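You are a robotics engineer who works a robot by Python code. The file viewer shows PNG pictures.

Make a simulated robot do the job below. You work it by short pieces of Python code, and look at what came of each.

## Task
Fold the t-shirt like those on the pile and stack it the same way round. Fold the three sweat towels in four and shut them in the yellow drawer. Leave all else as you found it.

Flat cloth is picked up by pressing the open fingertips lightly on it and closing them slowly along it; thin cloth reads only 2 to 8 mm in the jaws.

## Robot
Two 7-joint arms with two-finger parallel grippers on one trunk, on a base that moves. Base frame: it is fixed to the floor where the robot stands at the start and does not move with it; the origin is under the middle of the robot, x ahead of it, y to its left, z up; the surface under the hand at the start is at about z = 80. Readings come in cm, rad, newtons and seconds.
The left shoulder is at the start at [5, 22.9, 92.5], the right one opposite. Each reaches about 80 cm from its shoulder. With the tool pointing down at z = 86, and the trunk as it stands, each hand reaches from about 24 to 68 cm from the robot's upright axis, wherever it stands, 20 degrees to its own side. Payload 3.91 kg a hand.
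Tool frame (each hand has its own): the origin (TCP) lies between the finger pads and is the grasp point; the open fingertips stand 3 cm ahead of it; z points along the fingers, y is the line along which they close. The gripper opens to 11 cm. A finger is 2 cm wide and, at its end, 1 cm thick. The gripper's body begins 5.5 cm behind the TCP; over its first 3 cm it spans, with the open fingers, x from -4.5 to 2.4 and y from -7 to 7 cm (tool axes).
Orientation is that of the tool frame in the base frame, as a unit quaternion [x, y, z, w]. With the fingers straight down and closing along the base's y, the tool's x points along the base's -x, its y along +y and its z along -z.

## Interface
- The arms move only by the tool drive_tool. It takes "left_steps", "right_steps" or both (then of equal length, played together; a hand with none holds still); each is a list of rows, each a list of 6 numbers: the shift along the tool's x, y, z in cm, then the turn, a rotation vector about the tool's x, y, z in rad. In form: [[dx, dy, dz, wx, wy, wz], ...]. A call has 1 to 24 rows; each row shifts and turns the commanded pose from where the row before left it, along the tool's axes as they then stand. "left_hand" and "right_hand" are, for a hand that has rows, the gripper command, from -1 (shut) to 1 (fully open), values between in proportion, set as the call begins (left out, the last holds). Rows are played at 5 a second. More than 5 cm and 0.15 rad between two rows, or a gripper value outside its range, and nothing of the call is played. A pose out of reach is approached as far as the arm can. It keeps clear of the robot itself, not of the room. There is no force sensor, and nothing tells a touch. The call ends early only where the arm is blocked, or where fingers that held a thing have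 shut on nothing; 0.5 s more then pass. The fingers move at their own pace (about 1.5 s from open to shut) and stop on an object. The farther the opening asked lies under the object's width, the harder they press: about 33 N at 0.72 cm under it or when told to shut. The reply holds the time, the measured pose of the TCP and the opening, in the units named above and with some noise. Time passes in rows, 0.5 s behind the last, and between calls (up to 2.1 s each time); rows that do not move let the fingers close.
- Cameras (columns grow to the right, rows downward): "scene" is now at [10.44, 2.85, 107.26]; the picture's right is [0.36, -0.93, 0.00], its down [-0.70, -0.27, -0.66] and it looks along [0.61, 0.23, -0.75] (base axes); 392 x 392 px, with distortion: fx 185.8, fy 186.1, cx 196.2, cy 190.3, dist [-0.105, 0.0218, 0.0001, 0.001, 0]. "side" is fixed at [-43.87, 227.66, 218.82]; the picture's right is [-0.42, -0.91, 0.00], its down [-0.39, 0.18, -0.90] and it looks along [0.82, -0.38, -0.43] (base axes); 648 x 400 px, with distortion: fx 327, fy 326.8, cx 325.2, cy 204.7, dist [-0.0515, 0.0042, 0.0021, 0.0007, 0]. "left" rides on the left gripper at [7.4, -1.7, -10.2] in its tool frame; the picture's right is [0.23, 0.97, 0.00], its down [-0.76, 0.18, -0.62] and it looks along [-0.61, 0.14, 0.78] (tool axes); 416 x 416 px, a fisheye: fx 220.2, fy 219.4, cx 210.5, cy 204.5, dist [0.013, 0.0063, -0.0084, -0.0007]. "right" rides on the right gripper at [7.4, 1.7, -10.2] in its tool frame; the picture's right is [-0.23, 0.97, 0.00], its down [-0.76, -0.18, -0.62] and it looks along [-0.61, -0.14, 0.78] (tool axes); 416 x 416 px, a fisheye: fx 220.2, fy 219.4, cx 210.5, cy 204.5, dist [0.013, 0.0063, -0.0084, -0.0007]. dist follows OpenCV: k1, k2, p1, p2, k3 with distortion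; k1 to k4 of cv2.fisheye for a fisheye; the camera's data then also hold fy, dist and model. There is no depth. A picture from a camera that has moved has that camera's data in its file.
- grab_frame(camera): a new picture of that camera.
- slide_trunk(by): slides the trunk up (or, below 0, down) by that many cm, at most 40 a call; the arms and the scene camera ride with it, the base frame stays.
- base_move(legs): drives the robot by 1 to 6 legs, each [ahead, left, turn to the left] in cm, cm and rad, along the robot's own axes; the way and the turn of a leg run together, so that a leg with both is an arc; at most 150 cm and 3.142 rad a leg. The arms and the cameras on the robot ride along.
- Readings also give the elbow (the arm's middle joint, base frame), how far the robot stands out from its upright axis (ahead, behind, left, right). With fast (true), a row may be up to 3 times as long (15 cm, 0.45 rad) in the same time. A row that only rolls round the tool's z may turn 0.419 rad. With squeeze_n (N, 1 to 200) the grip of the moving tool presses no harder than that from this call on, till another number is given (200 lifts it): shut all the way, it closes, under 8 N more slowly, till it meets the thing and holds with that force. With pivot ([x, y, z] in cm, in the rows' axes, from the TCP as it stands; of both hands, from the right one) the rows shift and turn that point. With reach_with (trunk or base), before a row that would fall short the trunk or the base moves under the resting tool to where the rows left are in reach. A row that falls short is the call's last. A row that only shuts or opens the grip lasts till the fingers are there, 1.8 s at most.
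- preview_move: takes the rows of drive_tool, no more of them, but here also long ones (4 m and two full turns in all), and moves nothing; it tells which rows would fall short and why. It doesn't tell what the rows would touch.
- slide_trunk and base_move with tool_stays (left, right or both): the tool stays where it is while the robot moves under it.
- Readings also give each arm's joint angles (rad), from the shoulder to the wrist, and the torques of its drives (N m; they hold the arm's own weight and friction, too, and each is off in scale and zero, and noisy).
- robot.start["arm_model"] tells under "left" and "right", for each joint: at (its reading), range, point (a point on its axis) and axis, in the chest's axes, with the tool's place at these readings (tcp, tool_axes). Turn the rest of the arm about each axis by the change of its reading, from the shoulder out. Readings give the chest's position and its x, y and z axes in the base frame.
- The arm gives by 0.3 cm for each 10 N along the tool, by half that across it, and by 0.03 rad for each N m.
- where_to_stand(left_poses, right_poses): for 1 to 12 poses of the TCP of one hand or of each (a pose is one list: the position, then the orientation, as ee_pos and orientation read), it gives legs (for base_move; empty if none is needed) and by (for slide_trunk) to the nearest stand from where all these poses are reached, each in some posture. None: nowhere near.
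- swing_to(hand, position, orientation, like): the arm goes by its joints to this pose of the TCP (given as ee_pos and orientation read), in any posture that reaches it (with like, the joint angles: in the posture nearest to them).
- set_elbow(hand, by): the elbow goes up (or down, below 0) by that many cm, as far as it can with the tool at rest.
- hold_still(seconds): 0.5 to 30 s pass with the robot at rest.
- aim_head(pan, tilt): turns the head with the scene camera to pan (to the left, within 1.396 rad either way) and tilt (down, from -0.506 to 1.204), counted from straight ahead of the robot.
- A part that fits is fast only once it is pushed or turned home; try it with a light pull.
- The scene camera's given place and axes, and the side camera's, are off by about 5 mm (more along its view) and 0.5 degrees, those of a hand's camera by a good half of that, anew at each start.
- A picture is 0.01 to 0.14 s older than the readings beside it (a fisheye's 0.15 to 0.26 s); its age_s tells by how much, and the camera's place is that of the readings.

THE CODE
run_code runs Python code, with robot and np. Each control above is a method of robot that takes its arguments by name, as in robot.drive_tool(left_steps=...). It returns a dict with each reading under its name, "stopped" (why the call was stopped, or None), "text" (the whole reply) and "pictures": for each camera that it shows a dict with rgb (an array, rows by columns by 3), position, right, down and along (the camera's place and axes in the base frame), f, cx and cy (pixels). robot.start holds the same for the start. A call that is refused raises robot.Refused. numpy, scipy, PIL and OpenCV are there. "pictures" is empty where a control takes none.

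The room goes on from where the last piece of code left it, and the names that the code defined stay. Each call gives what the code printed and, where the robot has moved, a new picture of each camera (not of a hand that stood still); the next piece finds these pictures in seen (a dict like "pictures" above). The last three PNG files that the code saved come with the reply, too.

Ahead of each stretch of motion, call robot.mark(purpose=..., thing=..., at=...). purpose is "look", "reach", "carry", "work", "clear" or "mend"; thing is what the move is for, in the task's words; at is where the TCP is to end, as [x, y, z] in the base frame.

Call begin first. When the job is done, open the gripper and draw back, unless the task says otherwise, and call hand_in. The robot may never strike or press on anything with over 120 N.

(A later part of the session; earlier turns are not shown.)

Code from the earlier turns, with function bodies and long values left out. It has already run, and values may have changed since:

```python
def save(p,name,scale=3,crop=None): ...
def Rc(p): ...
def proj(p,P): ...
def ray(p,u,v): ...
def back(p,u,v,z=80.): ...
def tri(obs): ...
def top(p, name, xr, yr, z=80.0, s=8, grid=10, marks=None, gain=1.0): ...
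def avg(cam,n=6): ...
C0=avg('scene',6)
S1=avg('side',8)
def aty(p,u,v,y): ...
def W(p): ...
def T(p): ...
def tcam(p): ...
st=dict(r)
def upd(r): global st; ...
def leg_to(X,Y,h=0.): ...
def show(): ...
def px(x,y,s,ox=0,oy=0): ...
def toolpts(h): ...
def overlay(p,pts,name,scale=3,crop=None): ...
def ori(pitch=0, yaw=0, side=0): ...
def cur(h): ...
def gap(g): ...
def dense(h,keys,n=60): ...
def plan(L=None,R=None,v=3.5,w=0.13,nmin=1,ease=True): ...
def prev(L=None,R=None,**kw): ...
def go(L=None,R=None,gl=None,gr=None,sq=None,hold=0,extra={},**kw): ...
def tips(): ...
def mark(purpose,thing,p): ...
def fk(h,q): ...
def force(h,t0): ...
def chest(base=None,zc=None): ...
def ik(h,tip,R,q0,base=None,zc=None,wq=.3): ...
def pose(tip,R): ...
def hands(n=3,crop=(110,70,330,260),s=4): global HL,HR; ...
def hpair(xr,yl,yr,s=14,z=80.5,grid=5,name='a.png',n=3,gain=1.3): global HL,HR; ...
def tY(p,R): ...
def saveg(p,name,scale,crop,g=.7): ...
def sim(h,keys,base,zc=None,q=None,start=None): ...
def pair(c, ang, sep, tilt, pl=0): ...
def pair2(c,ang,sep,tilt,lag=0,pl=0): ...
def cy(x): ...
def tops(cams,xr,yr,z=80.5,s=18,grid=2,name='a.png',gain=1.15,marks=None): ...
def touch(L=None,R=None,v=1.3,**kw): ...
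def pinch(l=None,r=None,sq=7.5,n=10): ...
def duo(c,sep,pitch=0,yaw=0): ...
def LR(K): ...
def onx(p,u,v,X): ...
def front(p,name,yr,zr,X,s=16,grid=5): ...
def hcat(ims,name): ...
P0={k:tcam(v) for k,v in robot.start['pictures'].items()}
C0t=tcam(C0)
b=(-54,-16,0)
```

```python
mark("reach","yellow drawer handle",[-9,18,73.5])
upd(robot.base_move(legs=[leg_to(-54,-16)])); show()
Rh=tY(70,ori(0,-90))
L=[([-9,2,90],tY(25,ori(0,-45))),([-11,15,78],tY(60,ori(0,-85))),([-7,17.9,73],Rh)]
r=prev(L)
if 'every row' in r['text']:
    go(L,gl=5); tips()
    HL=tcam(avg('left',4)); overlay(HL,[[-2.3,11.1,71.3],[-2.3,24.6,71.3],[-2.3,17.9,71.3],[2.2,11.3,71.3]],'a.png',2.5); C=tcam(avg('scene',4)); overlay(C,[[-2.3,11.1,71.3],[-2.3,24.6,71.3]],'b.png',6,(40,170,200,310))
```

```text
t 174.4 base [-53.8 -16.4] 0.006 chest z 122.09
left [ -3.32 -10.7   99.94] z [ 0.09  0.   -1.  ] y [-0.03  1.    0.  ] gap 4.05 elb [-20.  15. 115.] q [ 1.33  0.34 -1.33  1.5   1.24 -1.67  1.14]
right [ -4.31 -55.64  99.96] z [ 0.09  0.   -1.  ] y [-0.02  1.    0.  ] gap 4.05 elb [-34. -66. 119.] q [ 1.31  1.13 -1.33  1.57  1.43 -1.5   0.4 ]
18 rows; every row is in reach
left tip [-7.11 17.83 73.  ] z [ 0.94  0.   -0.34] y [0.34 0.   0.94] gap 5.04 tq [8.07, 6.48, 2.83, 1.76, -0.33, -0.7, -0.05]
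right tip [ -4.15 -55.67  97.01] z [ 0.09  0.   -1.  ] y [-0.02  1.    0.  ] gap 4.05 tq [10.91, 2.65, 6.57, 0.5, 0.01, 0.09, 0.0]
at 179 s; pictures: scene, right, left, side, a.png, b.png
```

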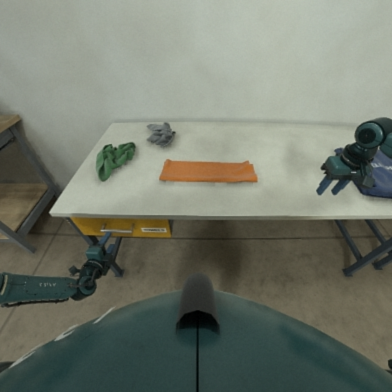

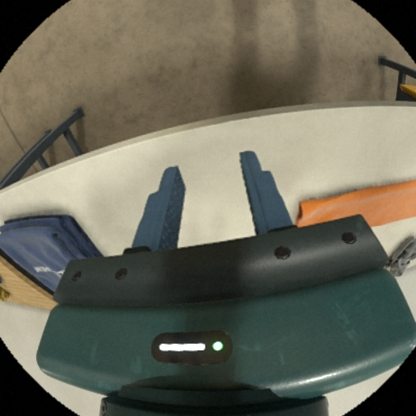

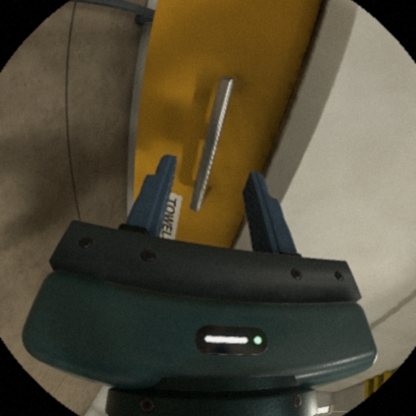

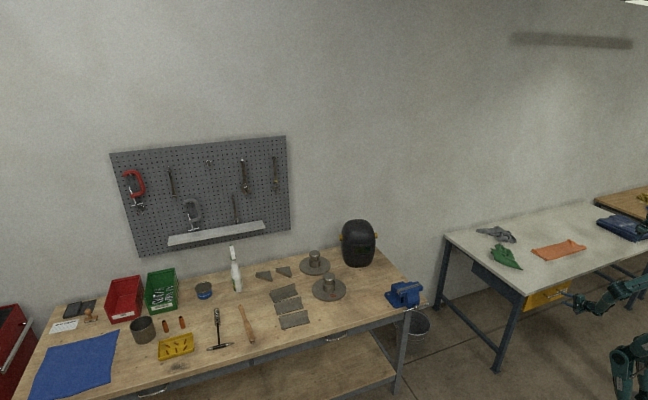

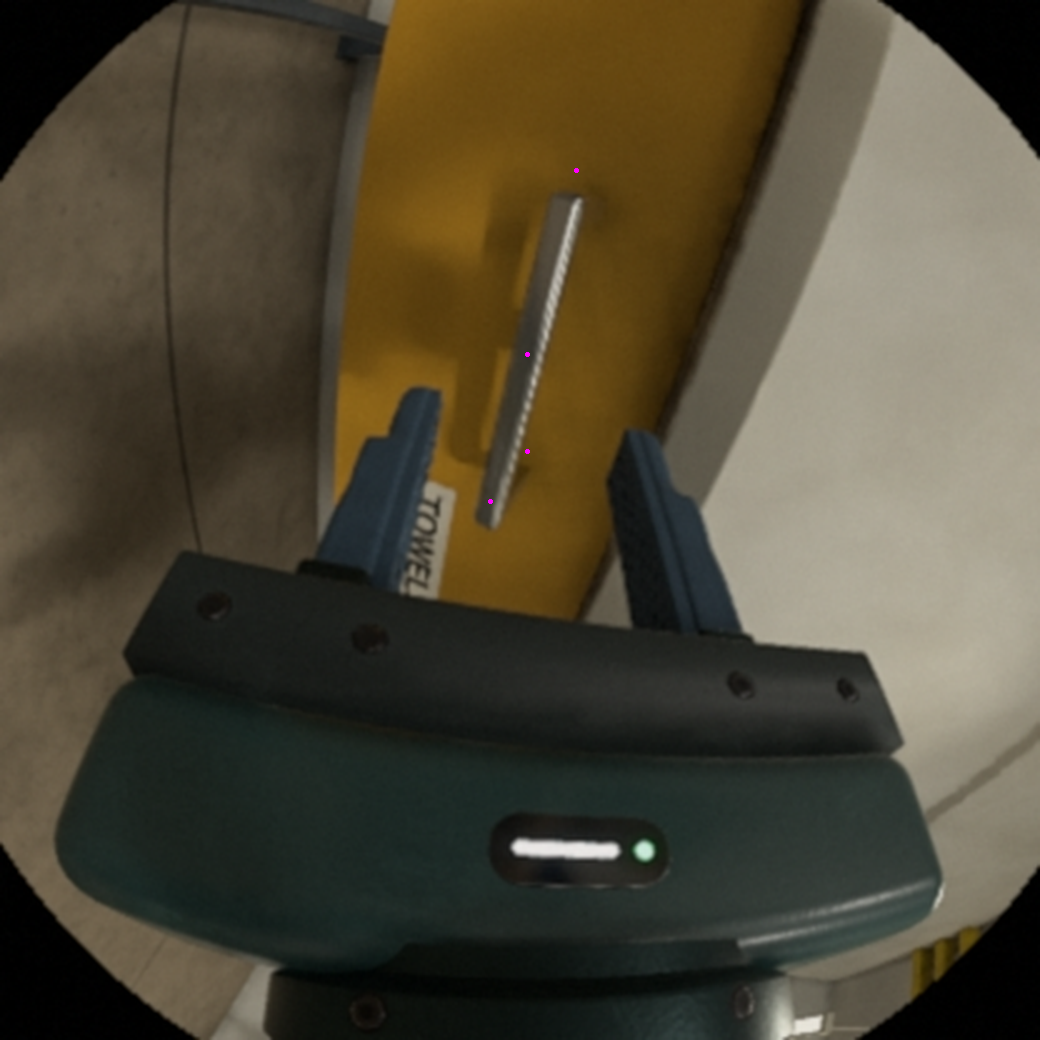

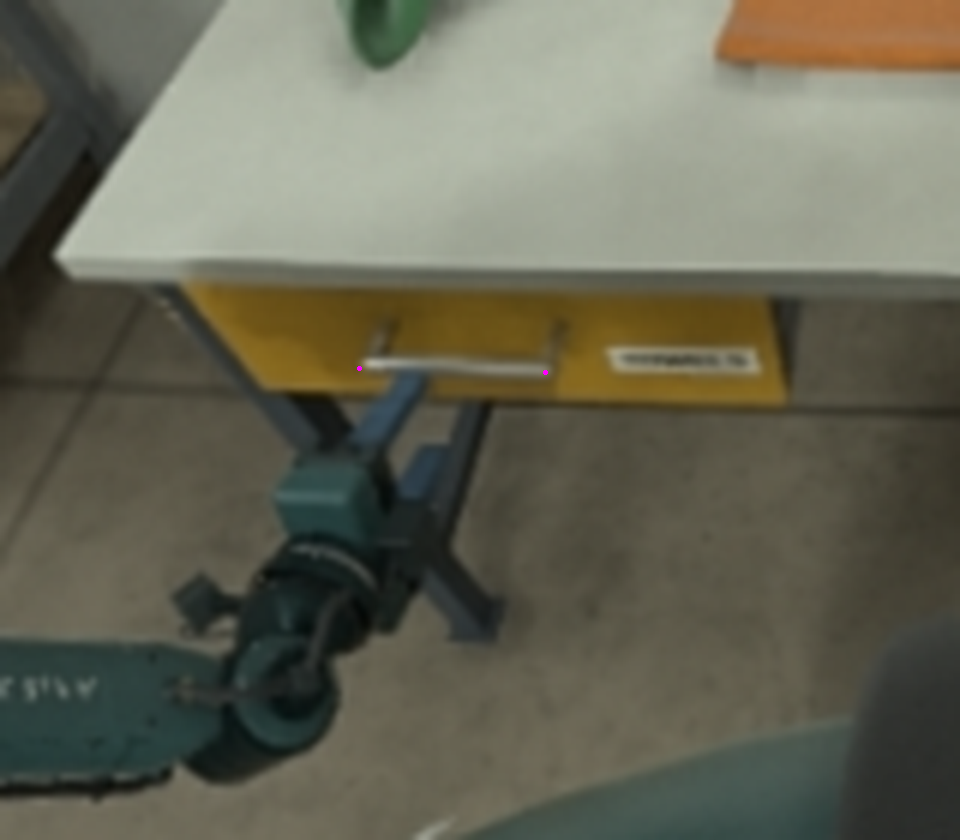

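```python
go([([-0.8,17.7,70.65],Rh)],v=2.5,gl=4)
upd(robot.drive_tool(left_steps=[[0]*6]*5,left_hand=-1,squeeze_n=20)); print(st['left_finger_gap'],cur('left')[0])
t0=st['left_joint torques']
if st['left_finger_gap']>0.6:
    mark("work","yellow drawer",[-30,17.7,71.7])
    go([([-20.8,17.7,70.65],Rh)],v=2.2); tips()
    C=tcam(avg('scene',4)); save(C,'b.png',6,(0,170,200,330)); S=tcam(avg('side',6)); save(S,'a.png',9,(500,255,610,345))
```

```text
1.52 [-0.73233466 17.65013078 70.64976433]
left tip [-20.55  17.7   70.7 ] z [ 0.94 -0.   -0.33] y [0.33 0.   0.94] gap 1.52 tq [3.12, 8.33, 0.28, 2.6, -0.5, -1.15, 0.03]
right tip [ -4.11 -55.67  97.  ] z [ 0.09  0.   -1.  ] y [-0.02  1.    0.  ] gap 4.05 tq [10.74, 2.41, 6.49, 0.38, 0.04, 0.09, 0.03]
at 185 s; pictures: scene, left, side, b.png, a.png
```

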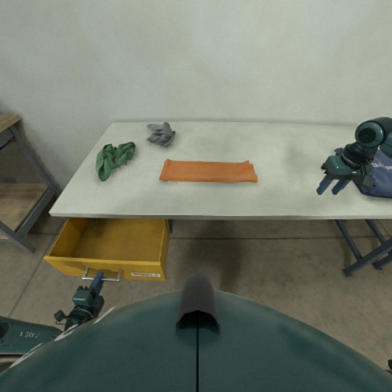

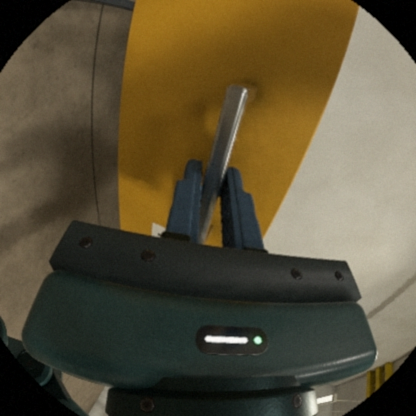

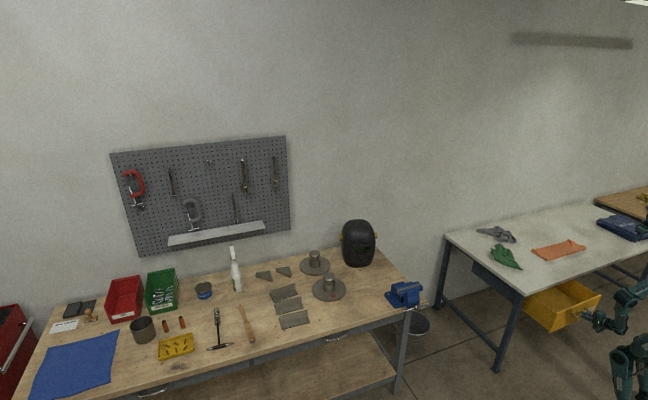

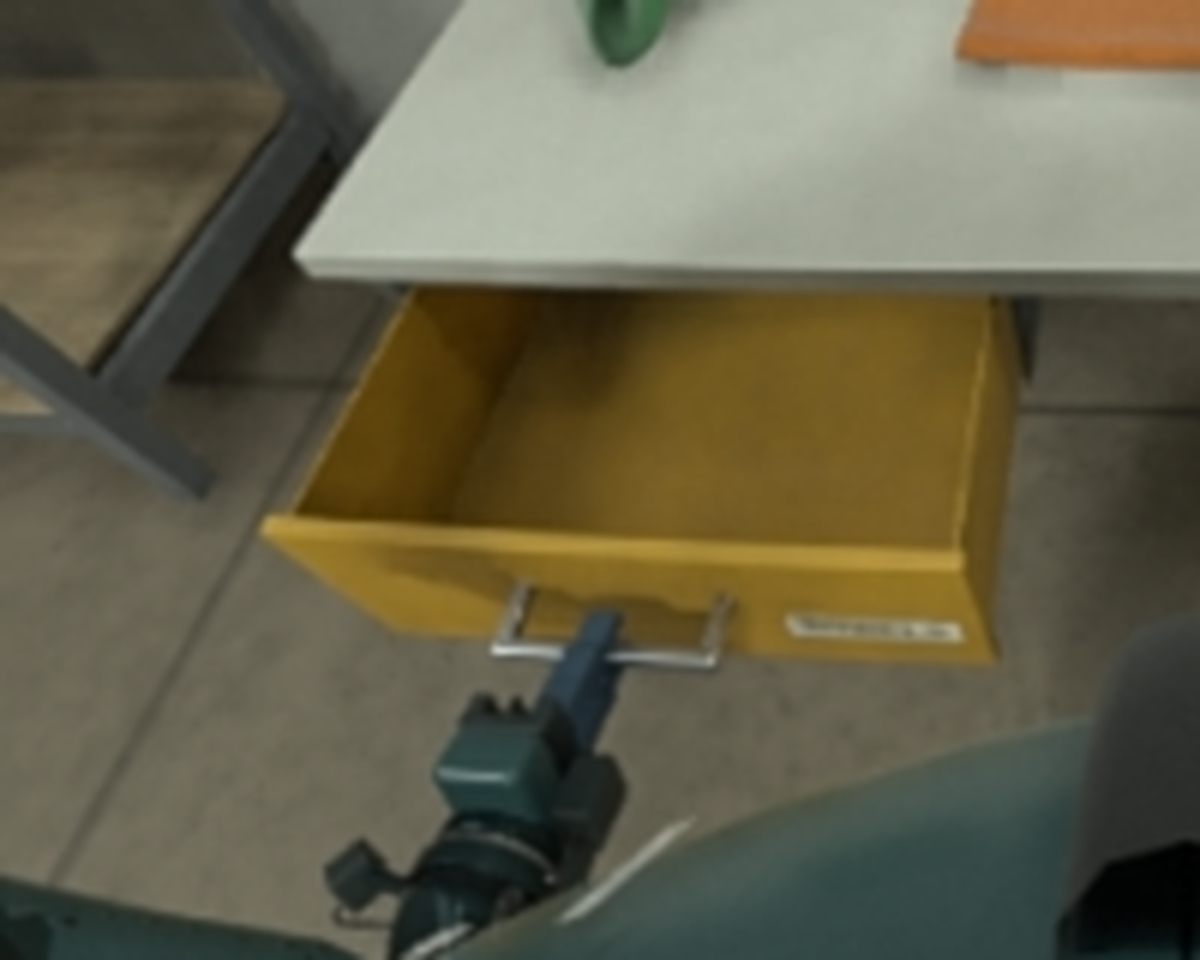

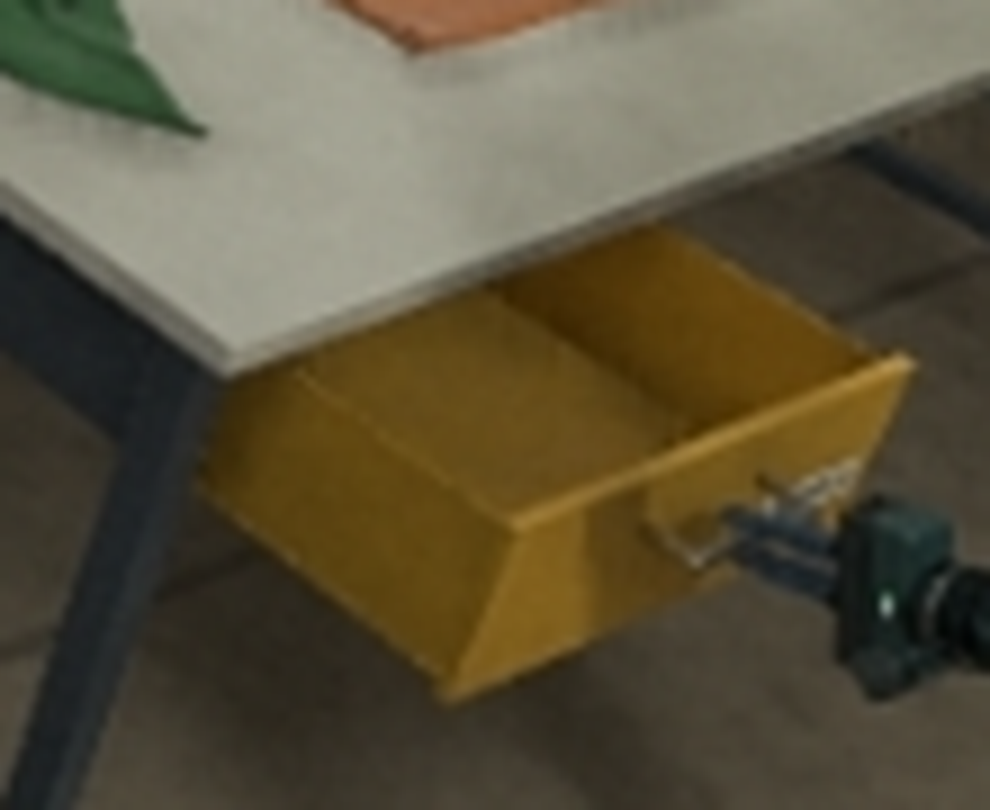

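```python
t0=st['left_joint torques']
L=[([-30.8,17.7,70.65],Rh)]; r=prev(L,v=1.5)
if 'every row' in r['text']:
    go(L,v=1.5); tips(); print(force('left',t0))
    C=tcam(avg('scene',4)); S=tcam(avg('side',6)); tops([C,S],(-40,10),(-12,48),z=76.5,s=11,grid=5)
```

```text
8 rows; every row is in reach
left tip [-30.77  17.7   70.71] z [ 0.94  0.   -0.34] y [0.34 0.   0.94] gap 1.52 tq [0.22, 8.54, -1.63, 2.95, -0.48, -1.22, 0.02]
right tip [ -4.12 -55.68  96.99] z [ 0.09  0.   -1.  ] y [-0.02  1.    0.  ] gap 4.05 tq [10.44, 2.04, 6.21, 0.66, -0.04, 0.04, 0.0]
[ 5.9 -0.  -1.4]
at 187 s; pictures: scene, left, side, a.png
```

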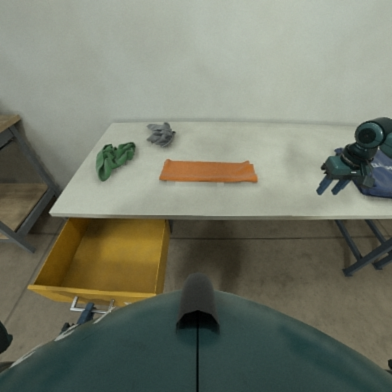

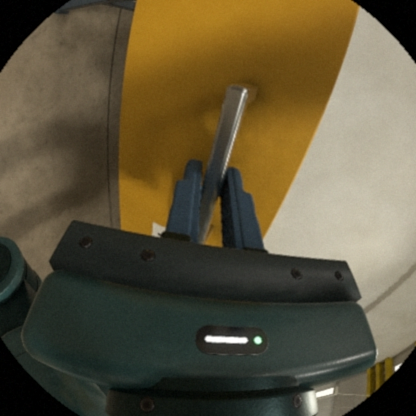

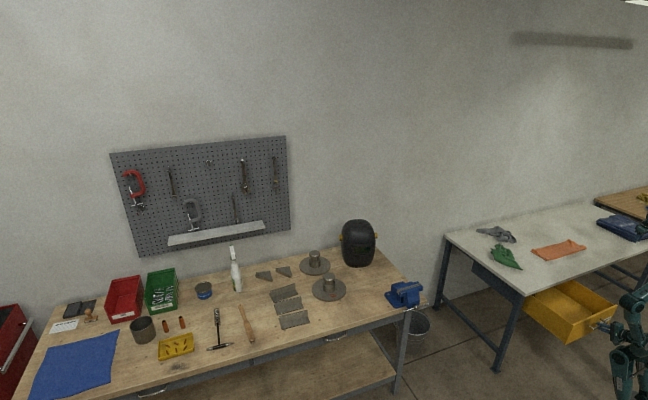

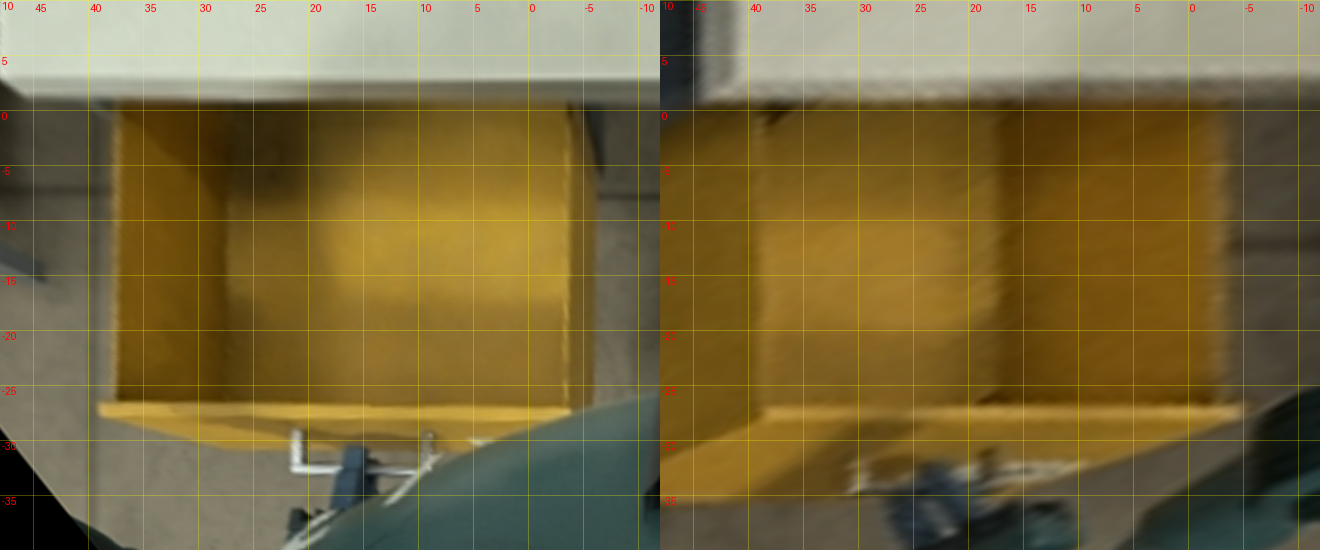

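```python
mark("clear","yellow drawer",[-18,5,100])
upd(robot.drive_tool(left_steps=[[0]*6]*2,left_hand=gap(4.5)))
L=[([-35.5,17.7,72.5],Rh),([-33,16,84],tY(45,ori(0,-70))),([-12,4,97],ori(5))]
r=prev(L)
if 'every row' in r['text']:
    go(L,gl=8)
    mark("reach","orange towel",[24,-13,100])
    upd(robot.base_move(legs=[[6,-17,0],[26,0,-0.006]])); show()
    HL=tcam(avg('left',4)); C=tcam(avg('scene',4)); tops([HL,C],(10,45),(-47,7),z=80.6,s=13,grid=2)
```

```text
18 rows; left hand would fall short: row 8, 9, 10, 11, 12, 13, 14, 15, 16, 17, 18 (row 8: joint 4 at its end (1 is at the shoulder); short by 1.2 cm and 0.087 rad; another posture of the arm reaches the last pose; with reach_with the robot looks for a place from which the rows are in reach)
at 188 s; pictures: scene, left, side
```

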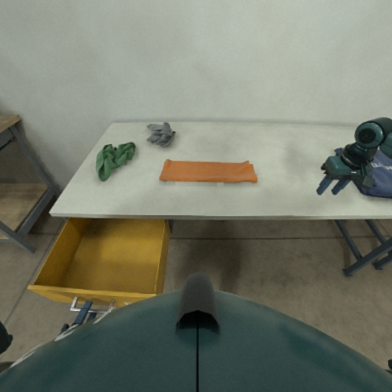

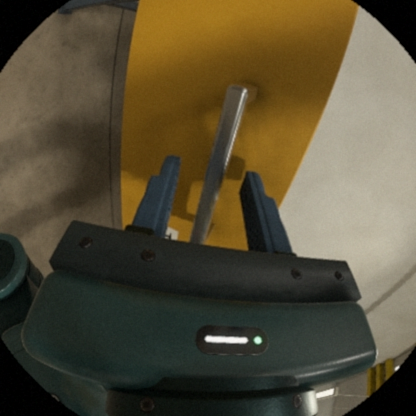

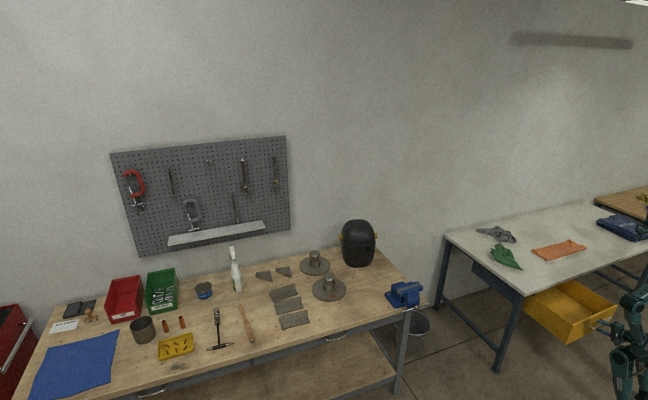

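```python
L=[([-35.3,18,72.5],Rh),([-33.5,20,81.5],tY(68,ori(0,-85))),([-22,17,85],tY(45,ori(0,-55))),([-10,4,96],ori(5))]
r=prev(L)
if 'every row' in r['text']:
    go(L)
    mark("reach","orange towel",[22,-13,99])
    upd(robot.base_move(legs=[[6,-17,0],[26,0,-0.006]])); show()
    HL=tcam(avg('left',4)); C=tcam(avg('scene',4)); tops([HL,C],(10,45),(-47,7),z=80.6,s=13,grid=2)
```

```text
20 rows; every row is in reach
t 196.4 base [-21.6 -33.3] -0.002 chest z 122.06
left [ 22.19 -13.08  99.04] z [ 0.09  0.   -1.  ] y [0.01 1.   0.  ] gap 4.53 elb [  4.  12. 116.] q [ 1.26  0.87 -1.33  1.96  1.31 -1.61  1.05]
right [ 27.95 -72.75  99.98] z [ 0.09  0.   -1.  ] y [-0.02  1.    0.  ] gap 4.05 elb [ -2. -83. 119.] q [ 1.32  1.13 -1.33  1.57  1.43 -1.5   0.4 ]
at 196 s; pictures: scene, right, left, side, a.png
```

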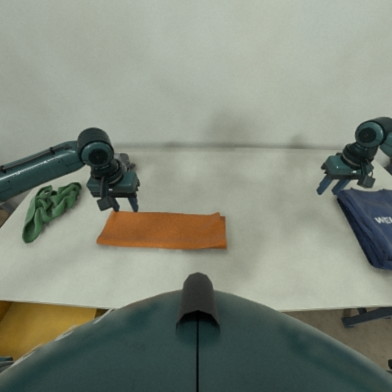

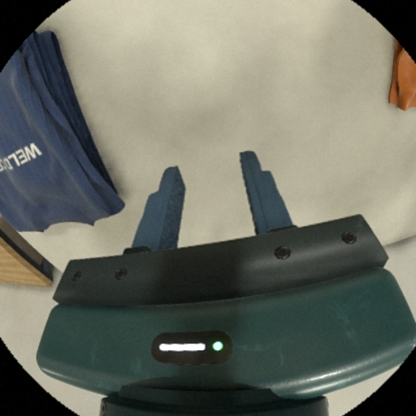

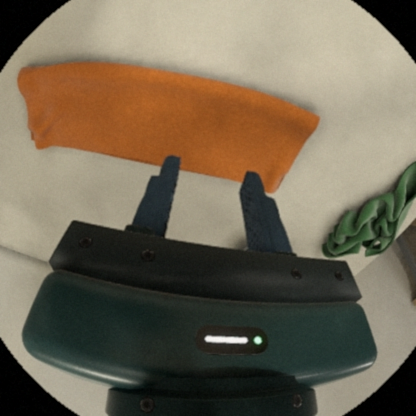

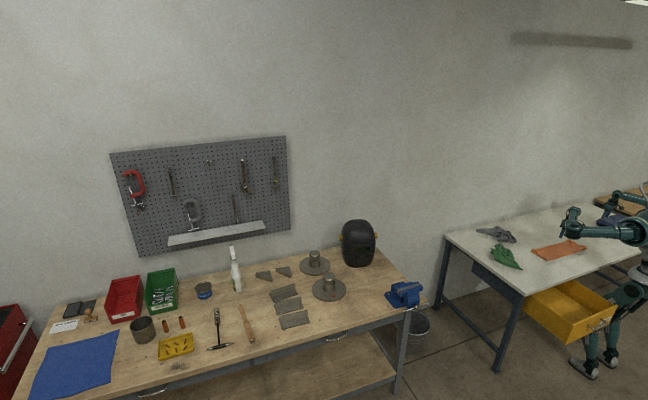

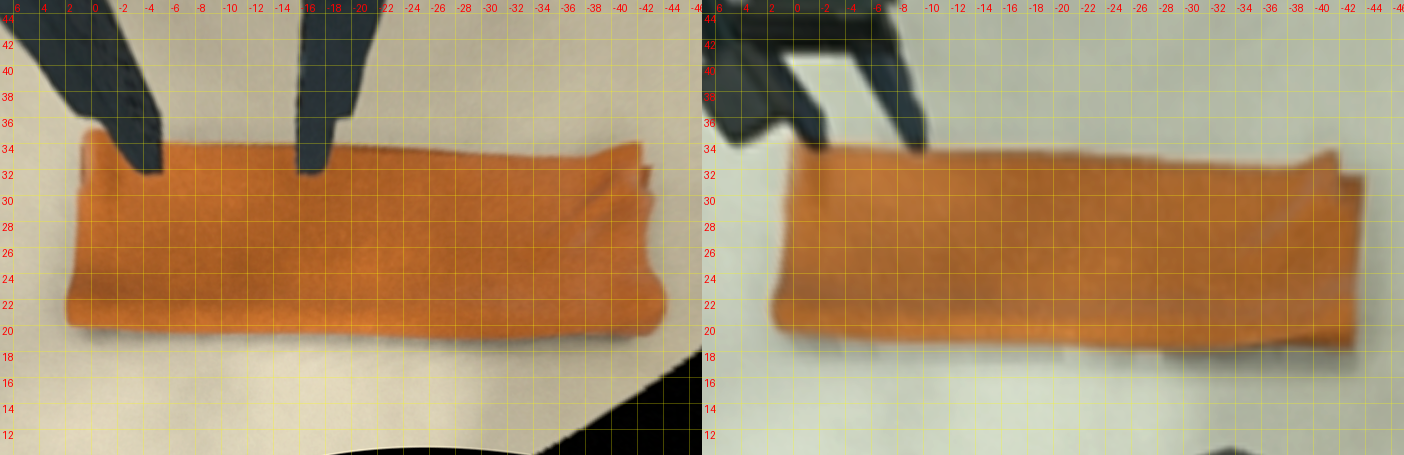

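```python
mark("reach","orange towel, middle",[26,-20.8,83.5])
touch([([25.5,-20,88],ori(0,-1.5)),([26,-20.8,83],None),([26,-20.8,80.35],None)],gl=7,v=2.5)
mark("work","orange towel, second fold",[26,-20.8,83.5])
pinch(0,None,n=12)
HL=tcam(avg('left',3)); save(HL,'a.png',3,(30,20,400,270)); C=tcam(avg('scene',4)); save(C,'b.png',7,(85,170,245,265)); HR=tcam(avg('right',2))
```

```text
left tip [ 26.08 -20.75  80.54] over 0.19 F [1.4 0.7 0.5]
gaps 2.0 4.05
at 205 s; pictures: scene, left, side, a.png, b.png
```

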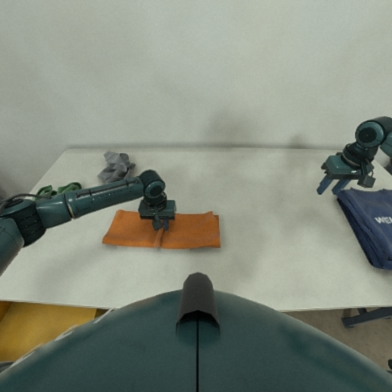

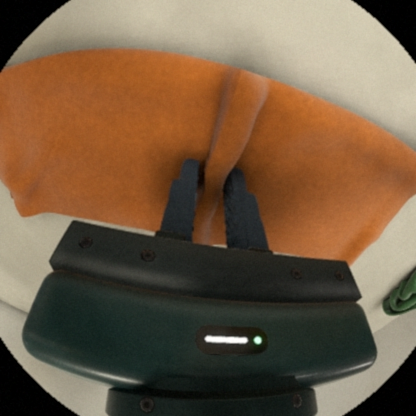

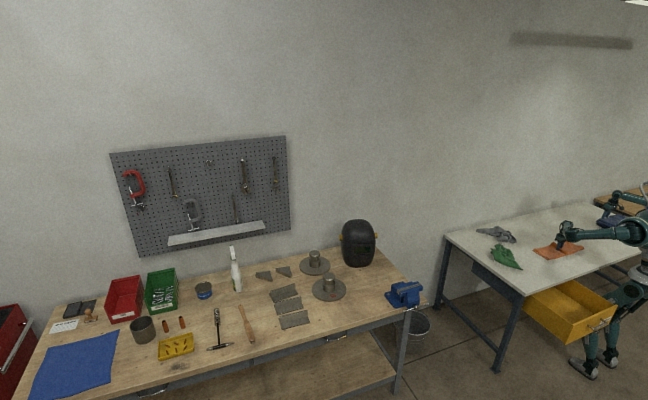

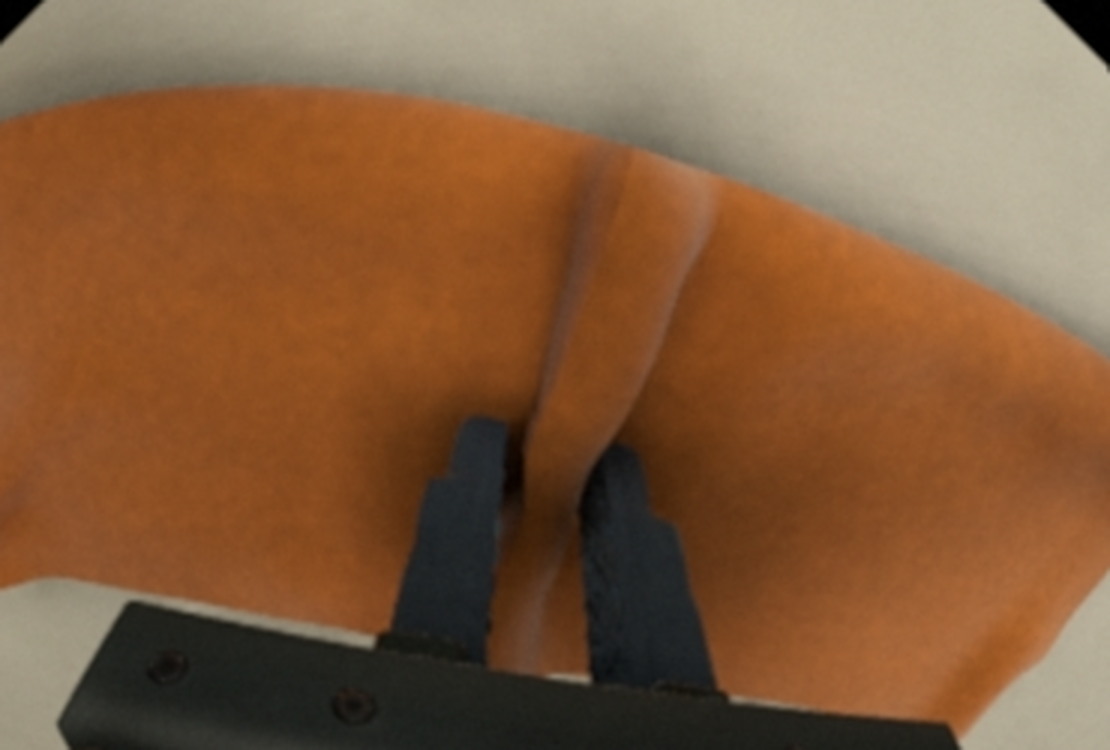

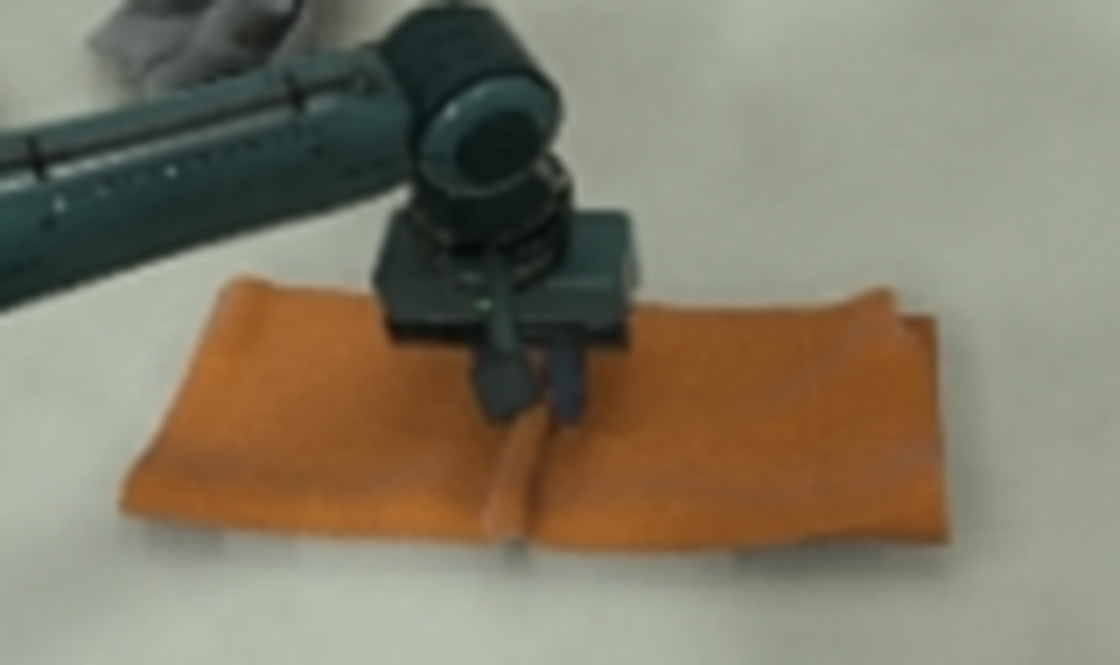

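```python
upd(robot.drive_tool(left_steps=[[0]*6]*4,left_hand=-1,squeeze_n=25)); print(st['left_finger_gap'])
mark("carry","orange towel",[-12,27,86])
L=[([26,-20.8,88],ori(0,-1.5)),([24,-19,104],ori(0,0,10))]
go(L,v=3); tips()
C=tcam(avg('scene',2)); save(C,'b.png',6,(60,110,240,290)); HR=tcam(avg('right',2)); HL=tcam(avg('left',2)); save(HL,'a.png',3,(30,0,400,270)); S=tcam(avg('side',6)); save(S,'c.png',8,(510,170,630,280))
```

```text
0.94
left tip [ 23.94 -19.07 103.64] z [-0.    0.17 -0.98] y [0.   0.98 0.17] gap 0.92 tq [13.47, 0.62, 5.56, -0.16, -0.12, -0.2, 0.05]
right tip [ 28.25 -72.74  96.99] z [ 0.09  0.   -1.  ] y [-0.02  1.    0.  ] gap 4.05 tq [10.44, 2.77, 5.82, -0.07, 0.01, 0.09, -0.04]
at 210 s; pictures: scene, left, side, b.png, a.png, c.png
```

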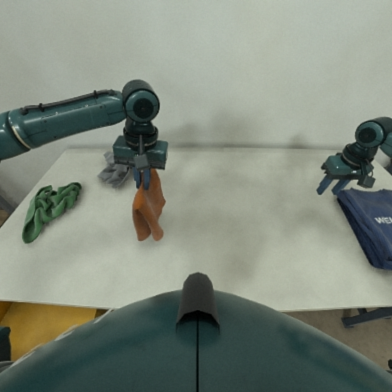

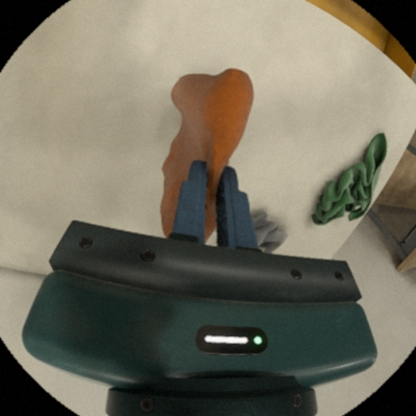

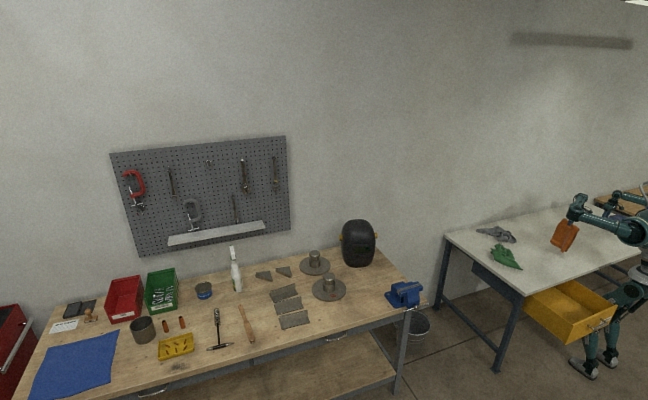

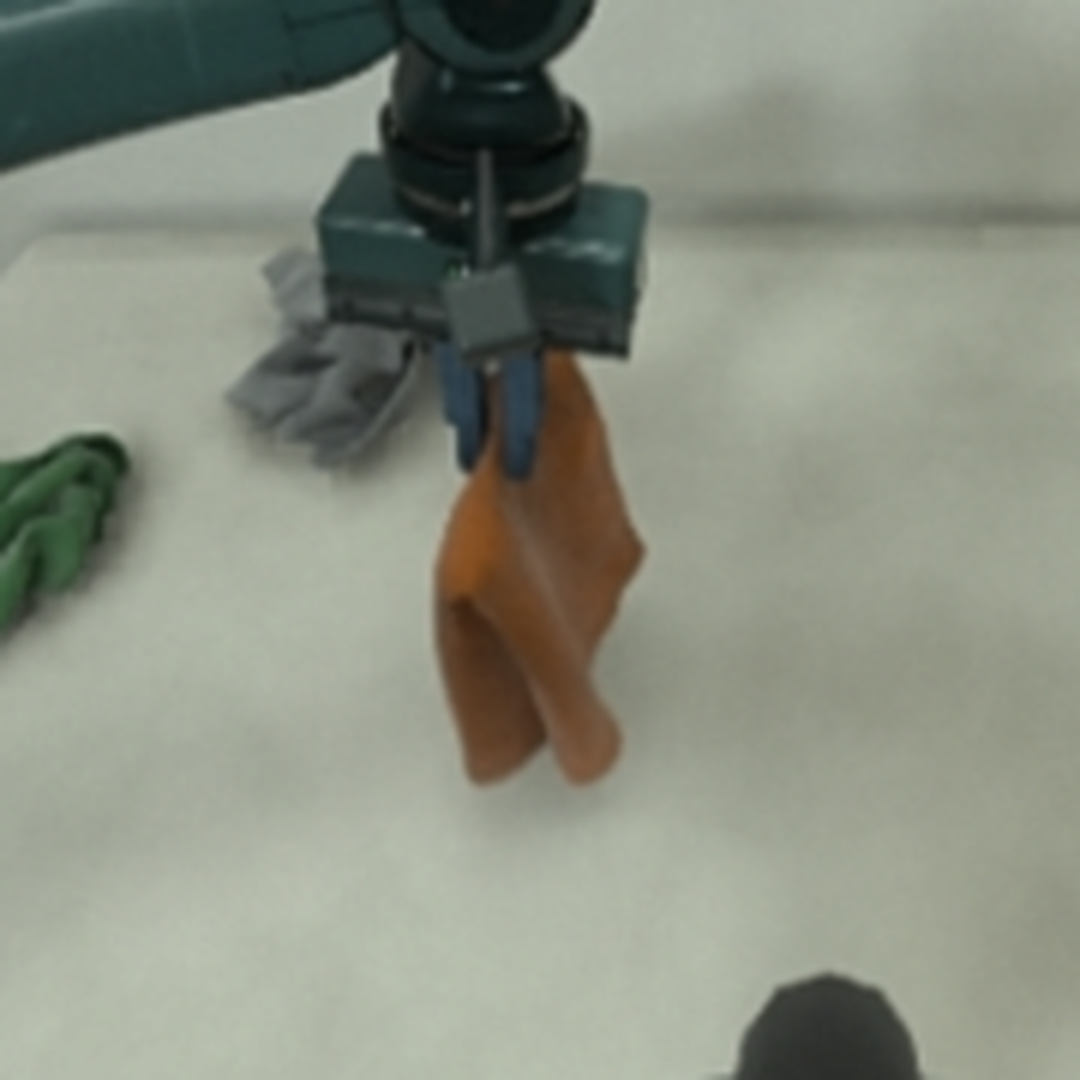

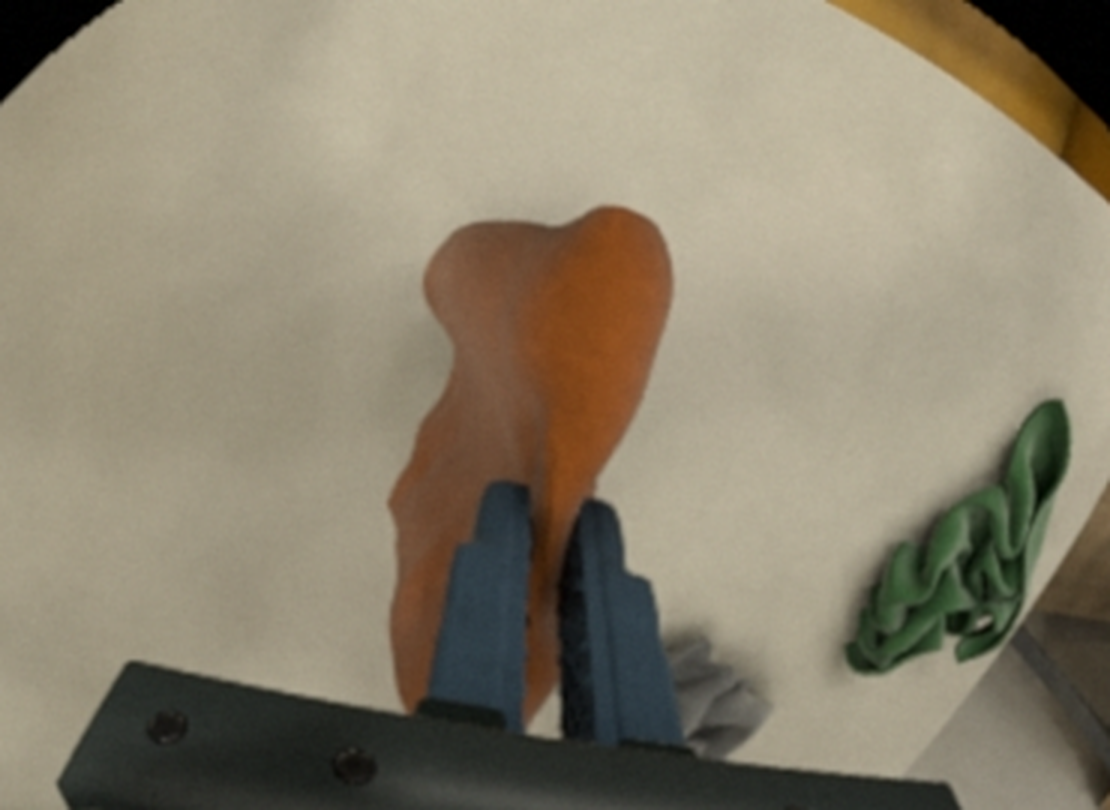

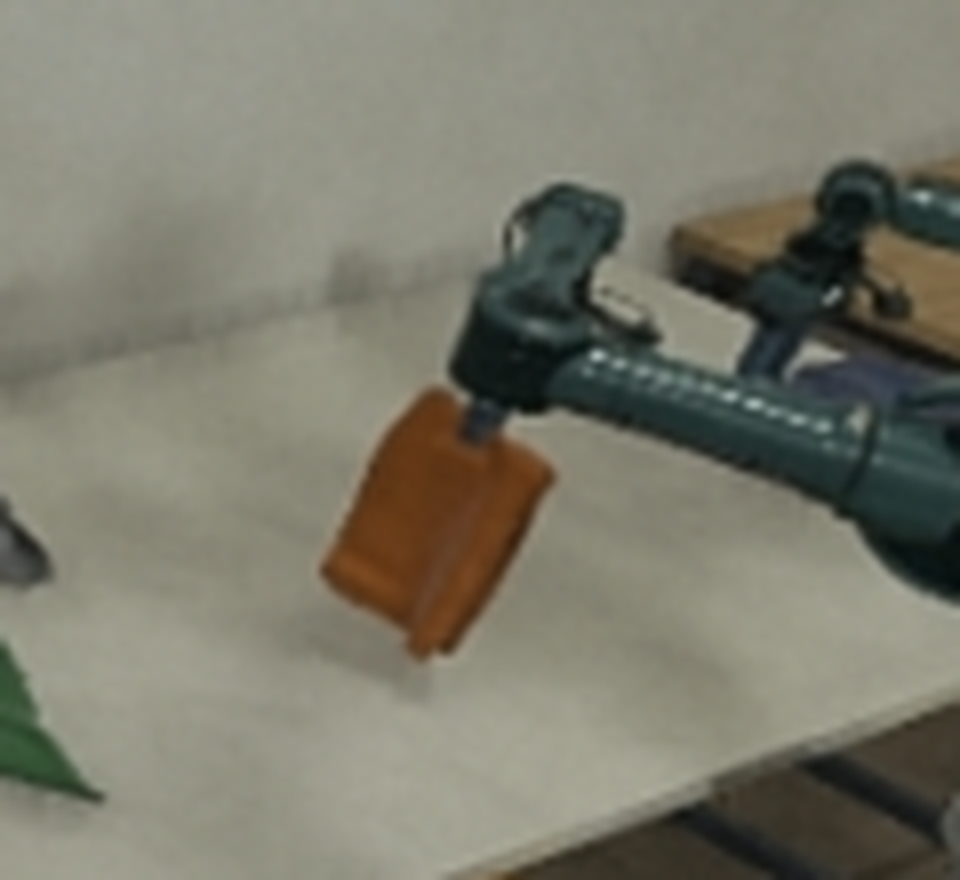

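```python
L=[([8,8,106],ori(0,0,15)),([-10,22,102],ori(0,0,25)),([-12.5,28,88],ori(0,0,33))]
sim('left',L+[([-12.5,30,80],ori(0,0,33)),([-12.5,14,64.5],ori(0,0,35))],None)
r=prev(L+[([-12.5,30,80],ori(0,0,33)),([-12.5,14,64.5],ori(0,0,35))],v=4.5)
if 'every row' in r['text']:
    go(L,v=4); tips()
    HL=tcam(avg('left',2)); save(HL,'a.png',2.5); S=tcam(avg('side',6)); save(S,'c.png',8,(505,230,625,350))
```

```text
left [  8   8 106] [ 1.7   1.6  -1.49  2.32  1.51 -1.9   0.69] 0.0 0.0 elb [-15.  21. 122.]
  left [-10  22 102] [ 1.55  2.49 -1.56  2.45  1.15 -1.55 -0.02] 0.26 0.011 elb [-40.  10. 123.]
  left [-12.  28.  88.] [ 1.7   2.49 -2.2   2.22  0.52 -1.19  0.08] 0.0 0.0 elb [-40.  10. 118.]
  left [-12.  30.  80.] [ 1.89  2.43 -2.46  1.97  0.37 -1.05  0.11] 0.0 0.0 elb [-38.  11. 113.]
  left [-12.  14.  64.] [ 1.88  2.51 -2.51  2.02  0.75 -1.   -0.1 ] 13.75 0.429 elb [-39.   9. 113.]
24 rows; every row is in reach
left tip [-12.62  27.98  88.19] z [-0.    0.55 -0.84] y [0.   0.84 0.55] gap 0.9 tq [-3.22, 2.43, 4.32, 1.11, -0.46, -0.28, 0.01]
right tip [ 28.24 -72.75  97.  ] z [ 0.09  0.   -1.  ] y [-0.02  1.    0.  ] gap 4.05 tq [10.75, 2.26, 5.89, 0.43, -0.05, 0.08, -0.01]
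at 216 s; pictures: scene, left, side, a.png, c.png
```

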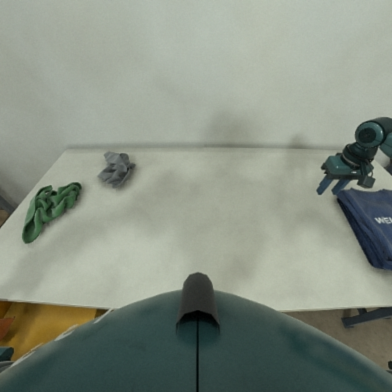

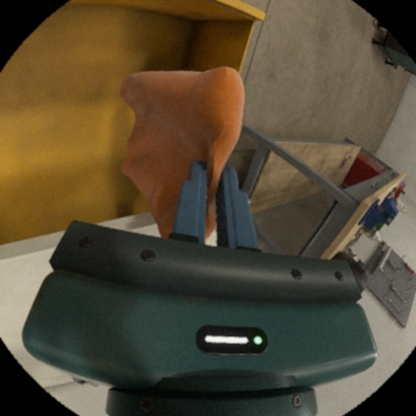

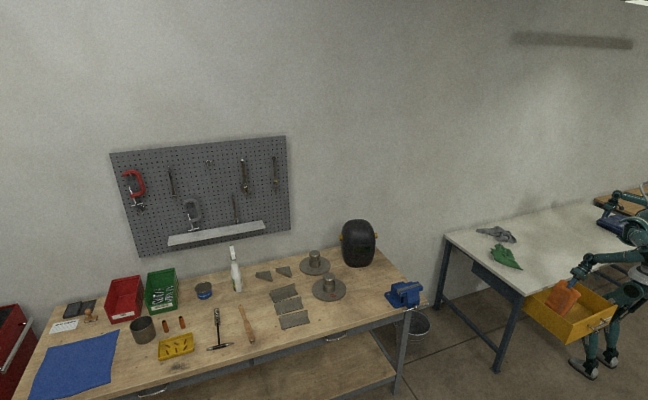

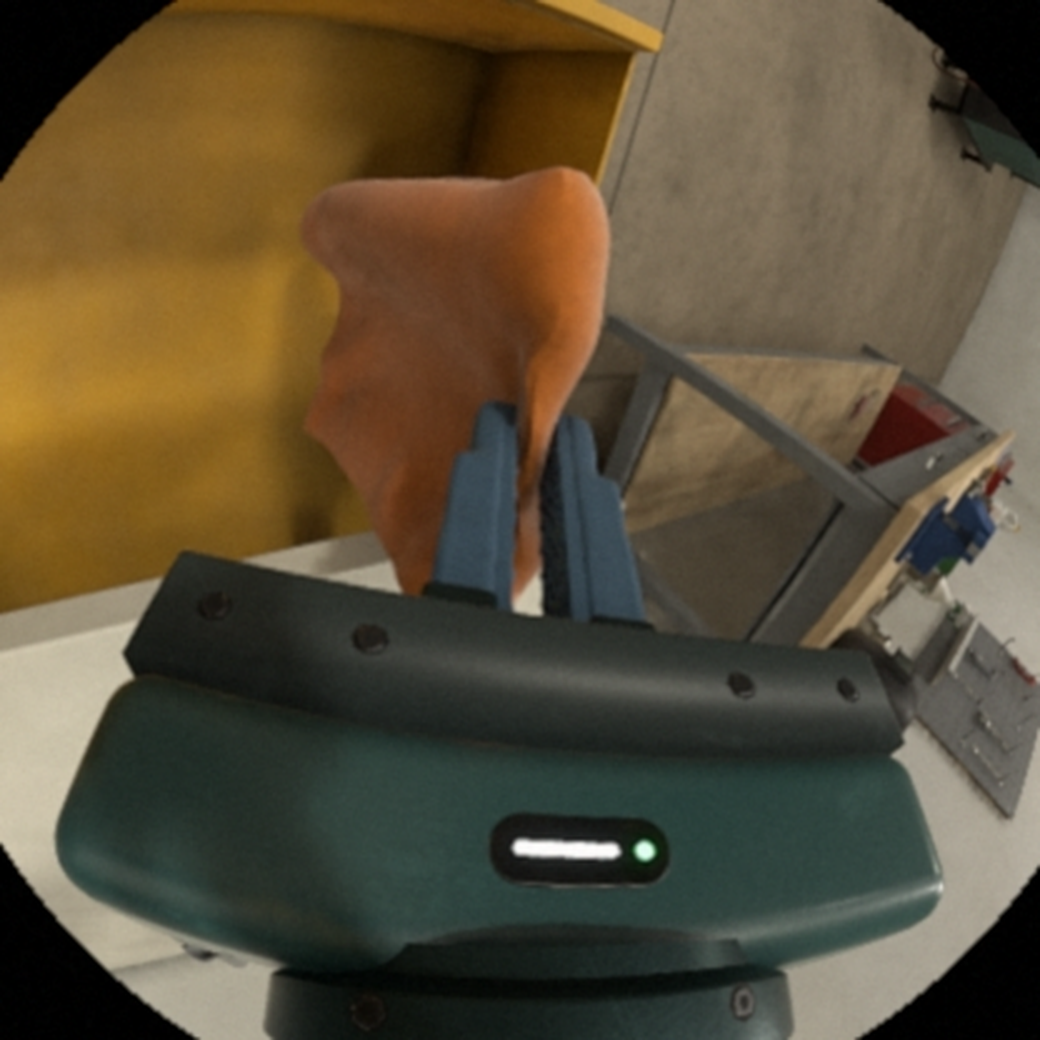

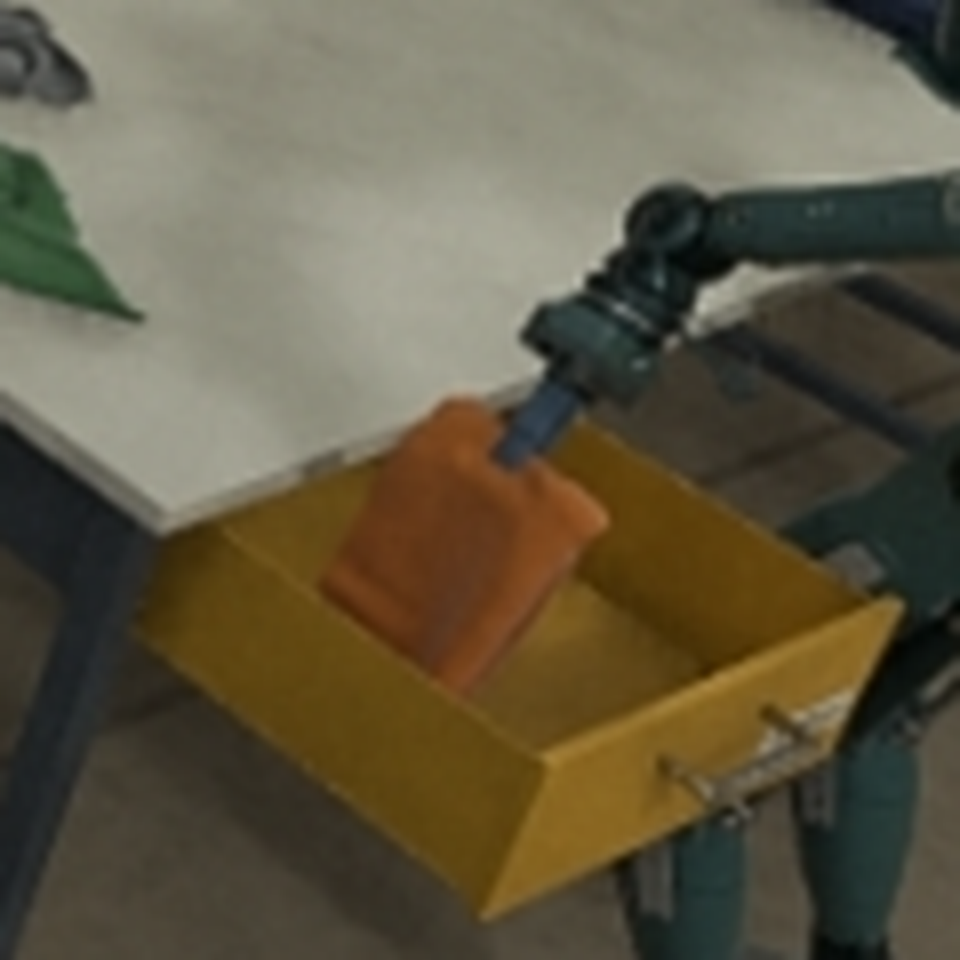

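```python
def ony(p,u,v,Y):
    w=ray(p,u,v); o=p['position']; return o+w*(Y-o[1])/w[1]
print(back(HL,*px(635,52,2.5),76).round(1), back(HL,*px(662,35,2.5),76.5).round(1))
print(ony(HL,*px(493,55,2.5),38.4).round(1), onx(HL,*px(493,55,2.5),-26.4).round(1))
show()
L=[([-12.5,30,81],ori(0,0,33)),([-12.5,26,77.3],None),([-12.5,19.5,71],None),([-12.5,14.5,65.5],ori(0,0,35))]
r=prev(L,v=2.2); sim('left',L,None)
```

```text
[-26.   38.7  76. ] [-27.4  39.6  76.5]
[-25.6  38.4  62.7] [-26.4  41.1  57.7]
t 214.6 base [-21.6 -33.3] -0.002 chest z 122.05
left [-12.6   26.33  90.7 ] z [-0.    0.55 -0.84] y [0.   0.84 0.55] gap 0.9 elb [-36.  13. 125.] q [ 1.37  2.32 -2.13  2.22  0.52 -1.04  0.37]
right [ 27.97 -72.76  99.99] z [ 0.09  0.   -1.  ] y [-0.02  1.    0.  ] gap 4.05 elb [ -2. -83. 118.] q [ 1.3   1.13 -1.31  1.57  1.42 -1.51  0.4 ]
15 rows; every row is in reach
  left [-12.  30.  81.] [ 1.55  2.19 -2.41  2.    0.4  -0.93  0.47] 0.0 0.0 elb [-33.  16. 121.]
Traceback (most recent call last):
  File "code64", line 8, in <module>
    r=prev(L,v=2.2); sim('left',L,None)
                     ~~~^^^^^^^^^^^^^^^
  File "code24", line 6, in sim
    q,e,er,el=ik(h,tip,R,q,base,zc); print(' ',h,np.round(tip,0),q.round(2),round(e,2),round(er,3),'elb',el.round(0))
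              ~~^^^^^^^^^^^^^^^^^^^
  File "code9", line 10, in ik
    c,A=chest(base,zc); p=A.T@(np.asarray(tip,float)-3*R[:,2]-c); Rr=A.T@R; rg=np.array(AM[h]['range']); lo,hi=rg[:,0]+.06,rg[:,1]-.06
                                                       ~^^^^^
TypeError: 'NoneType' object is not subscriptable
at 216 s; pictures: scene, side
```

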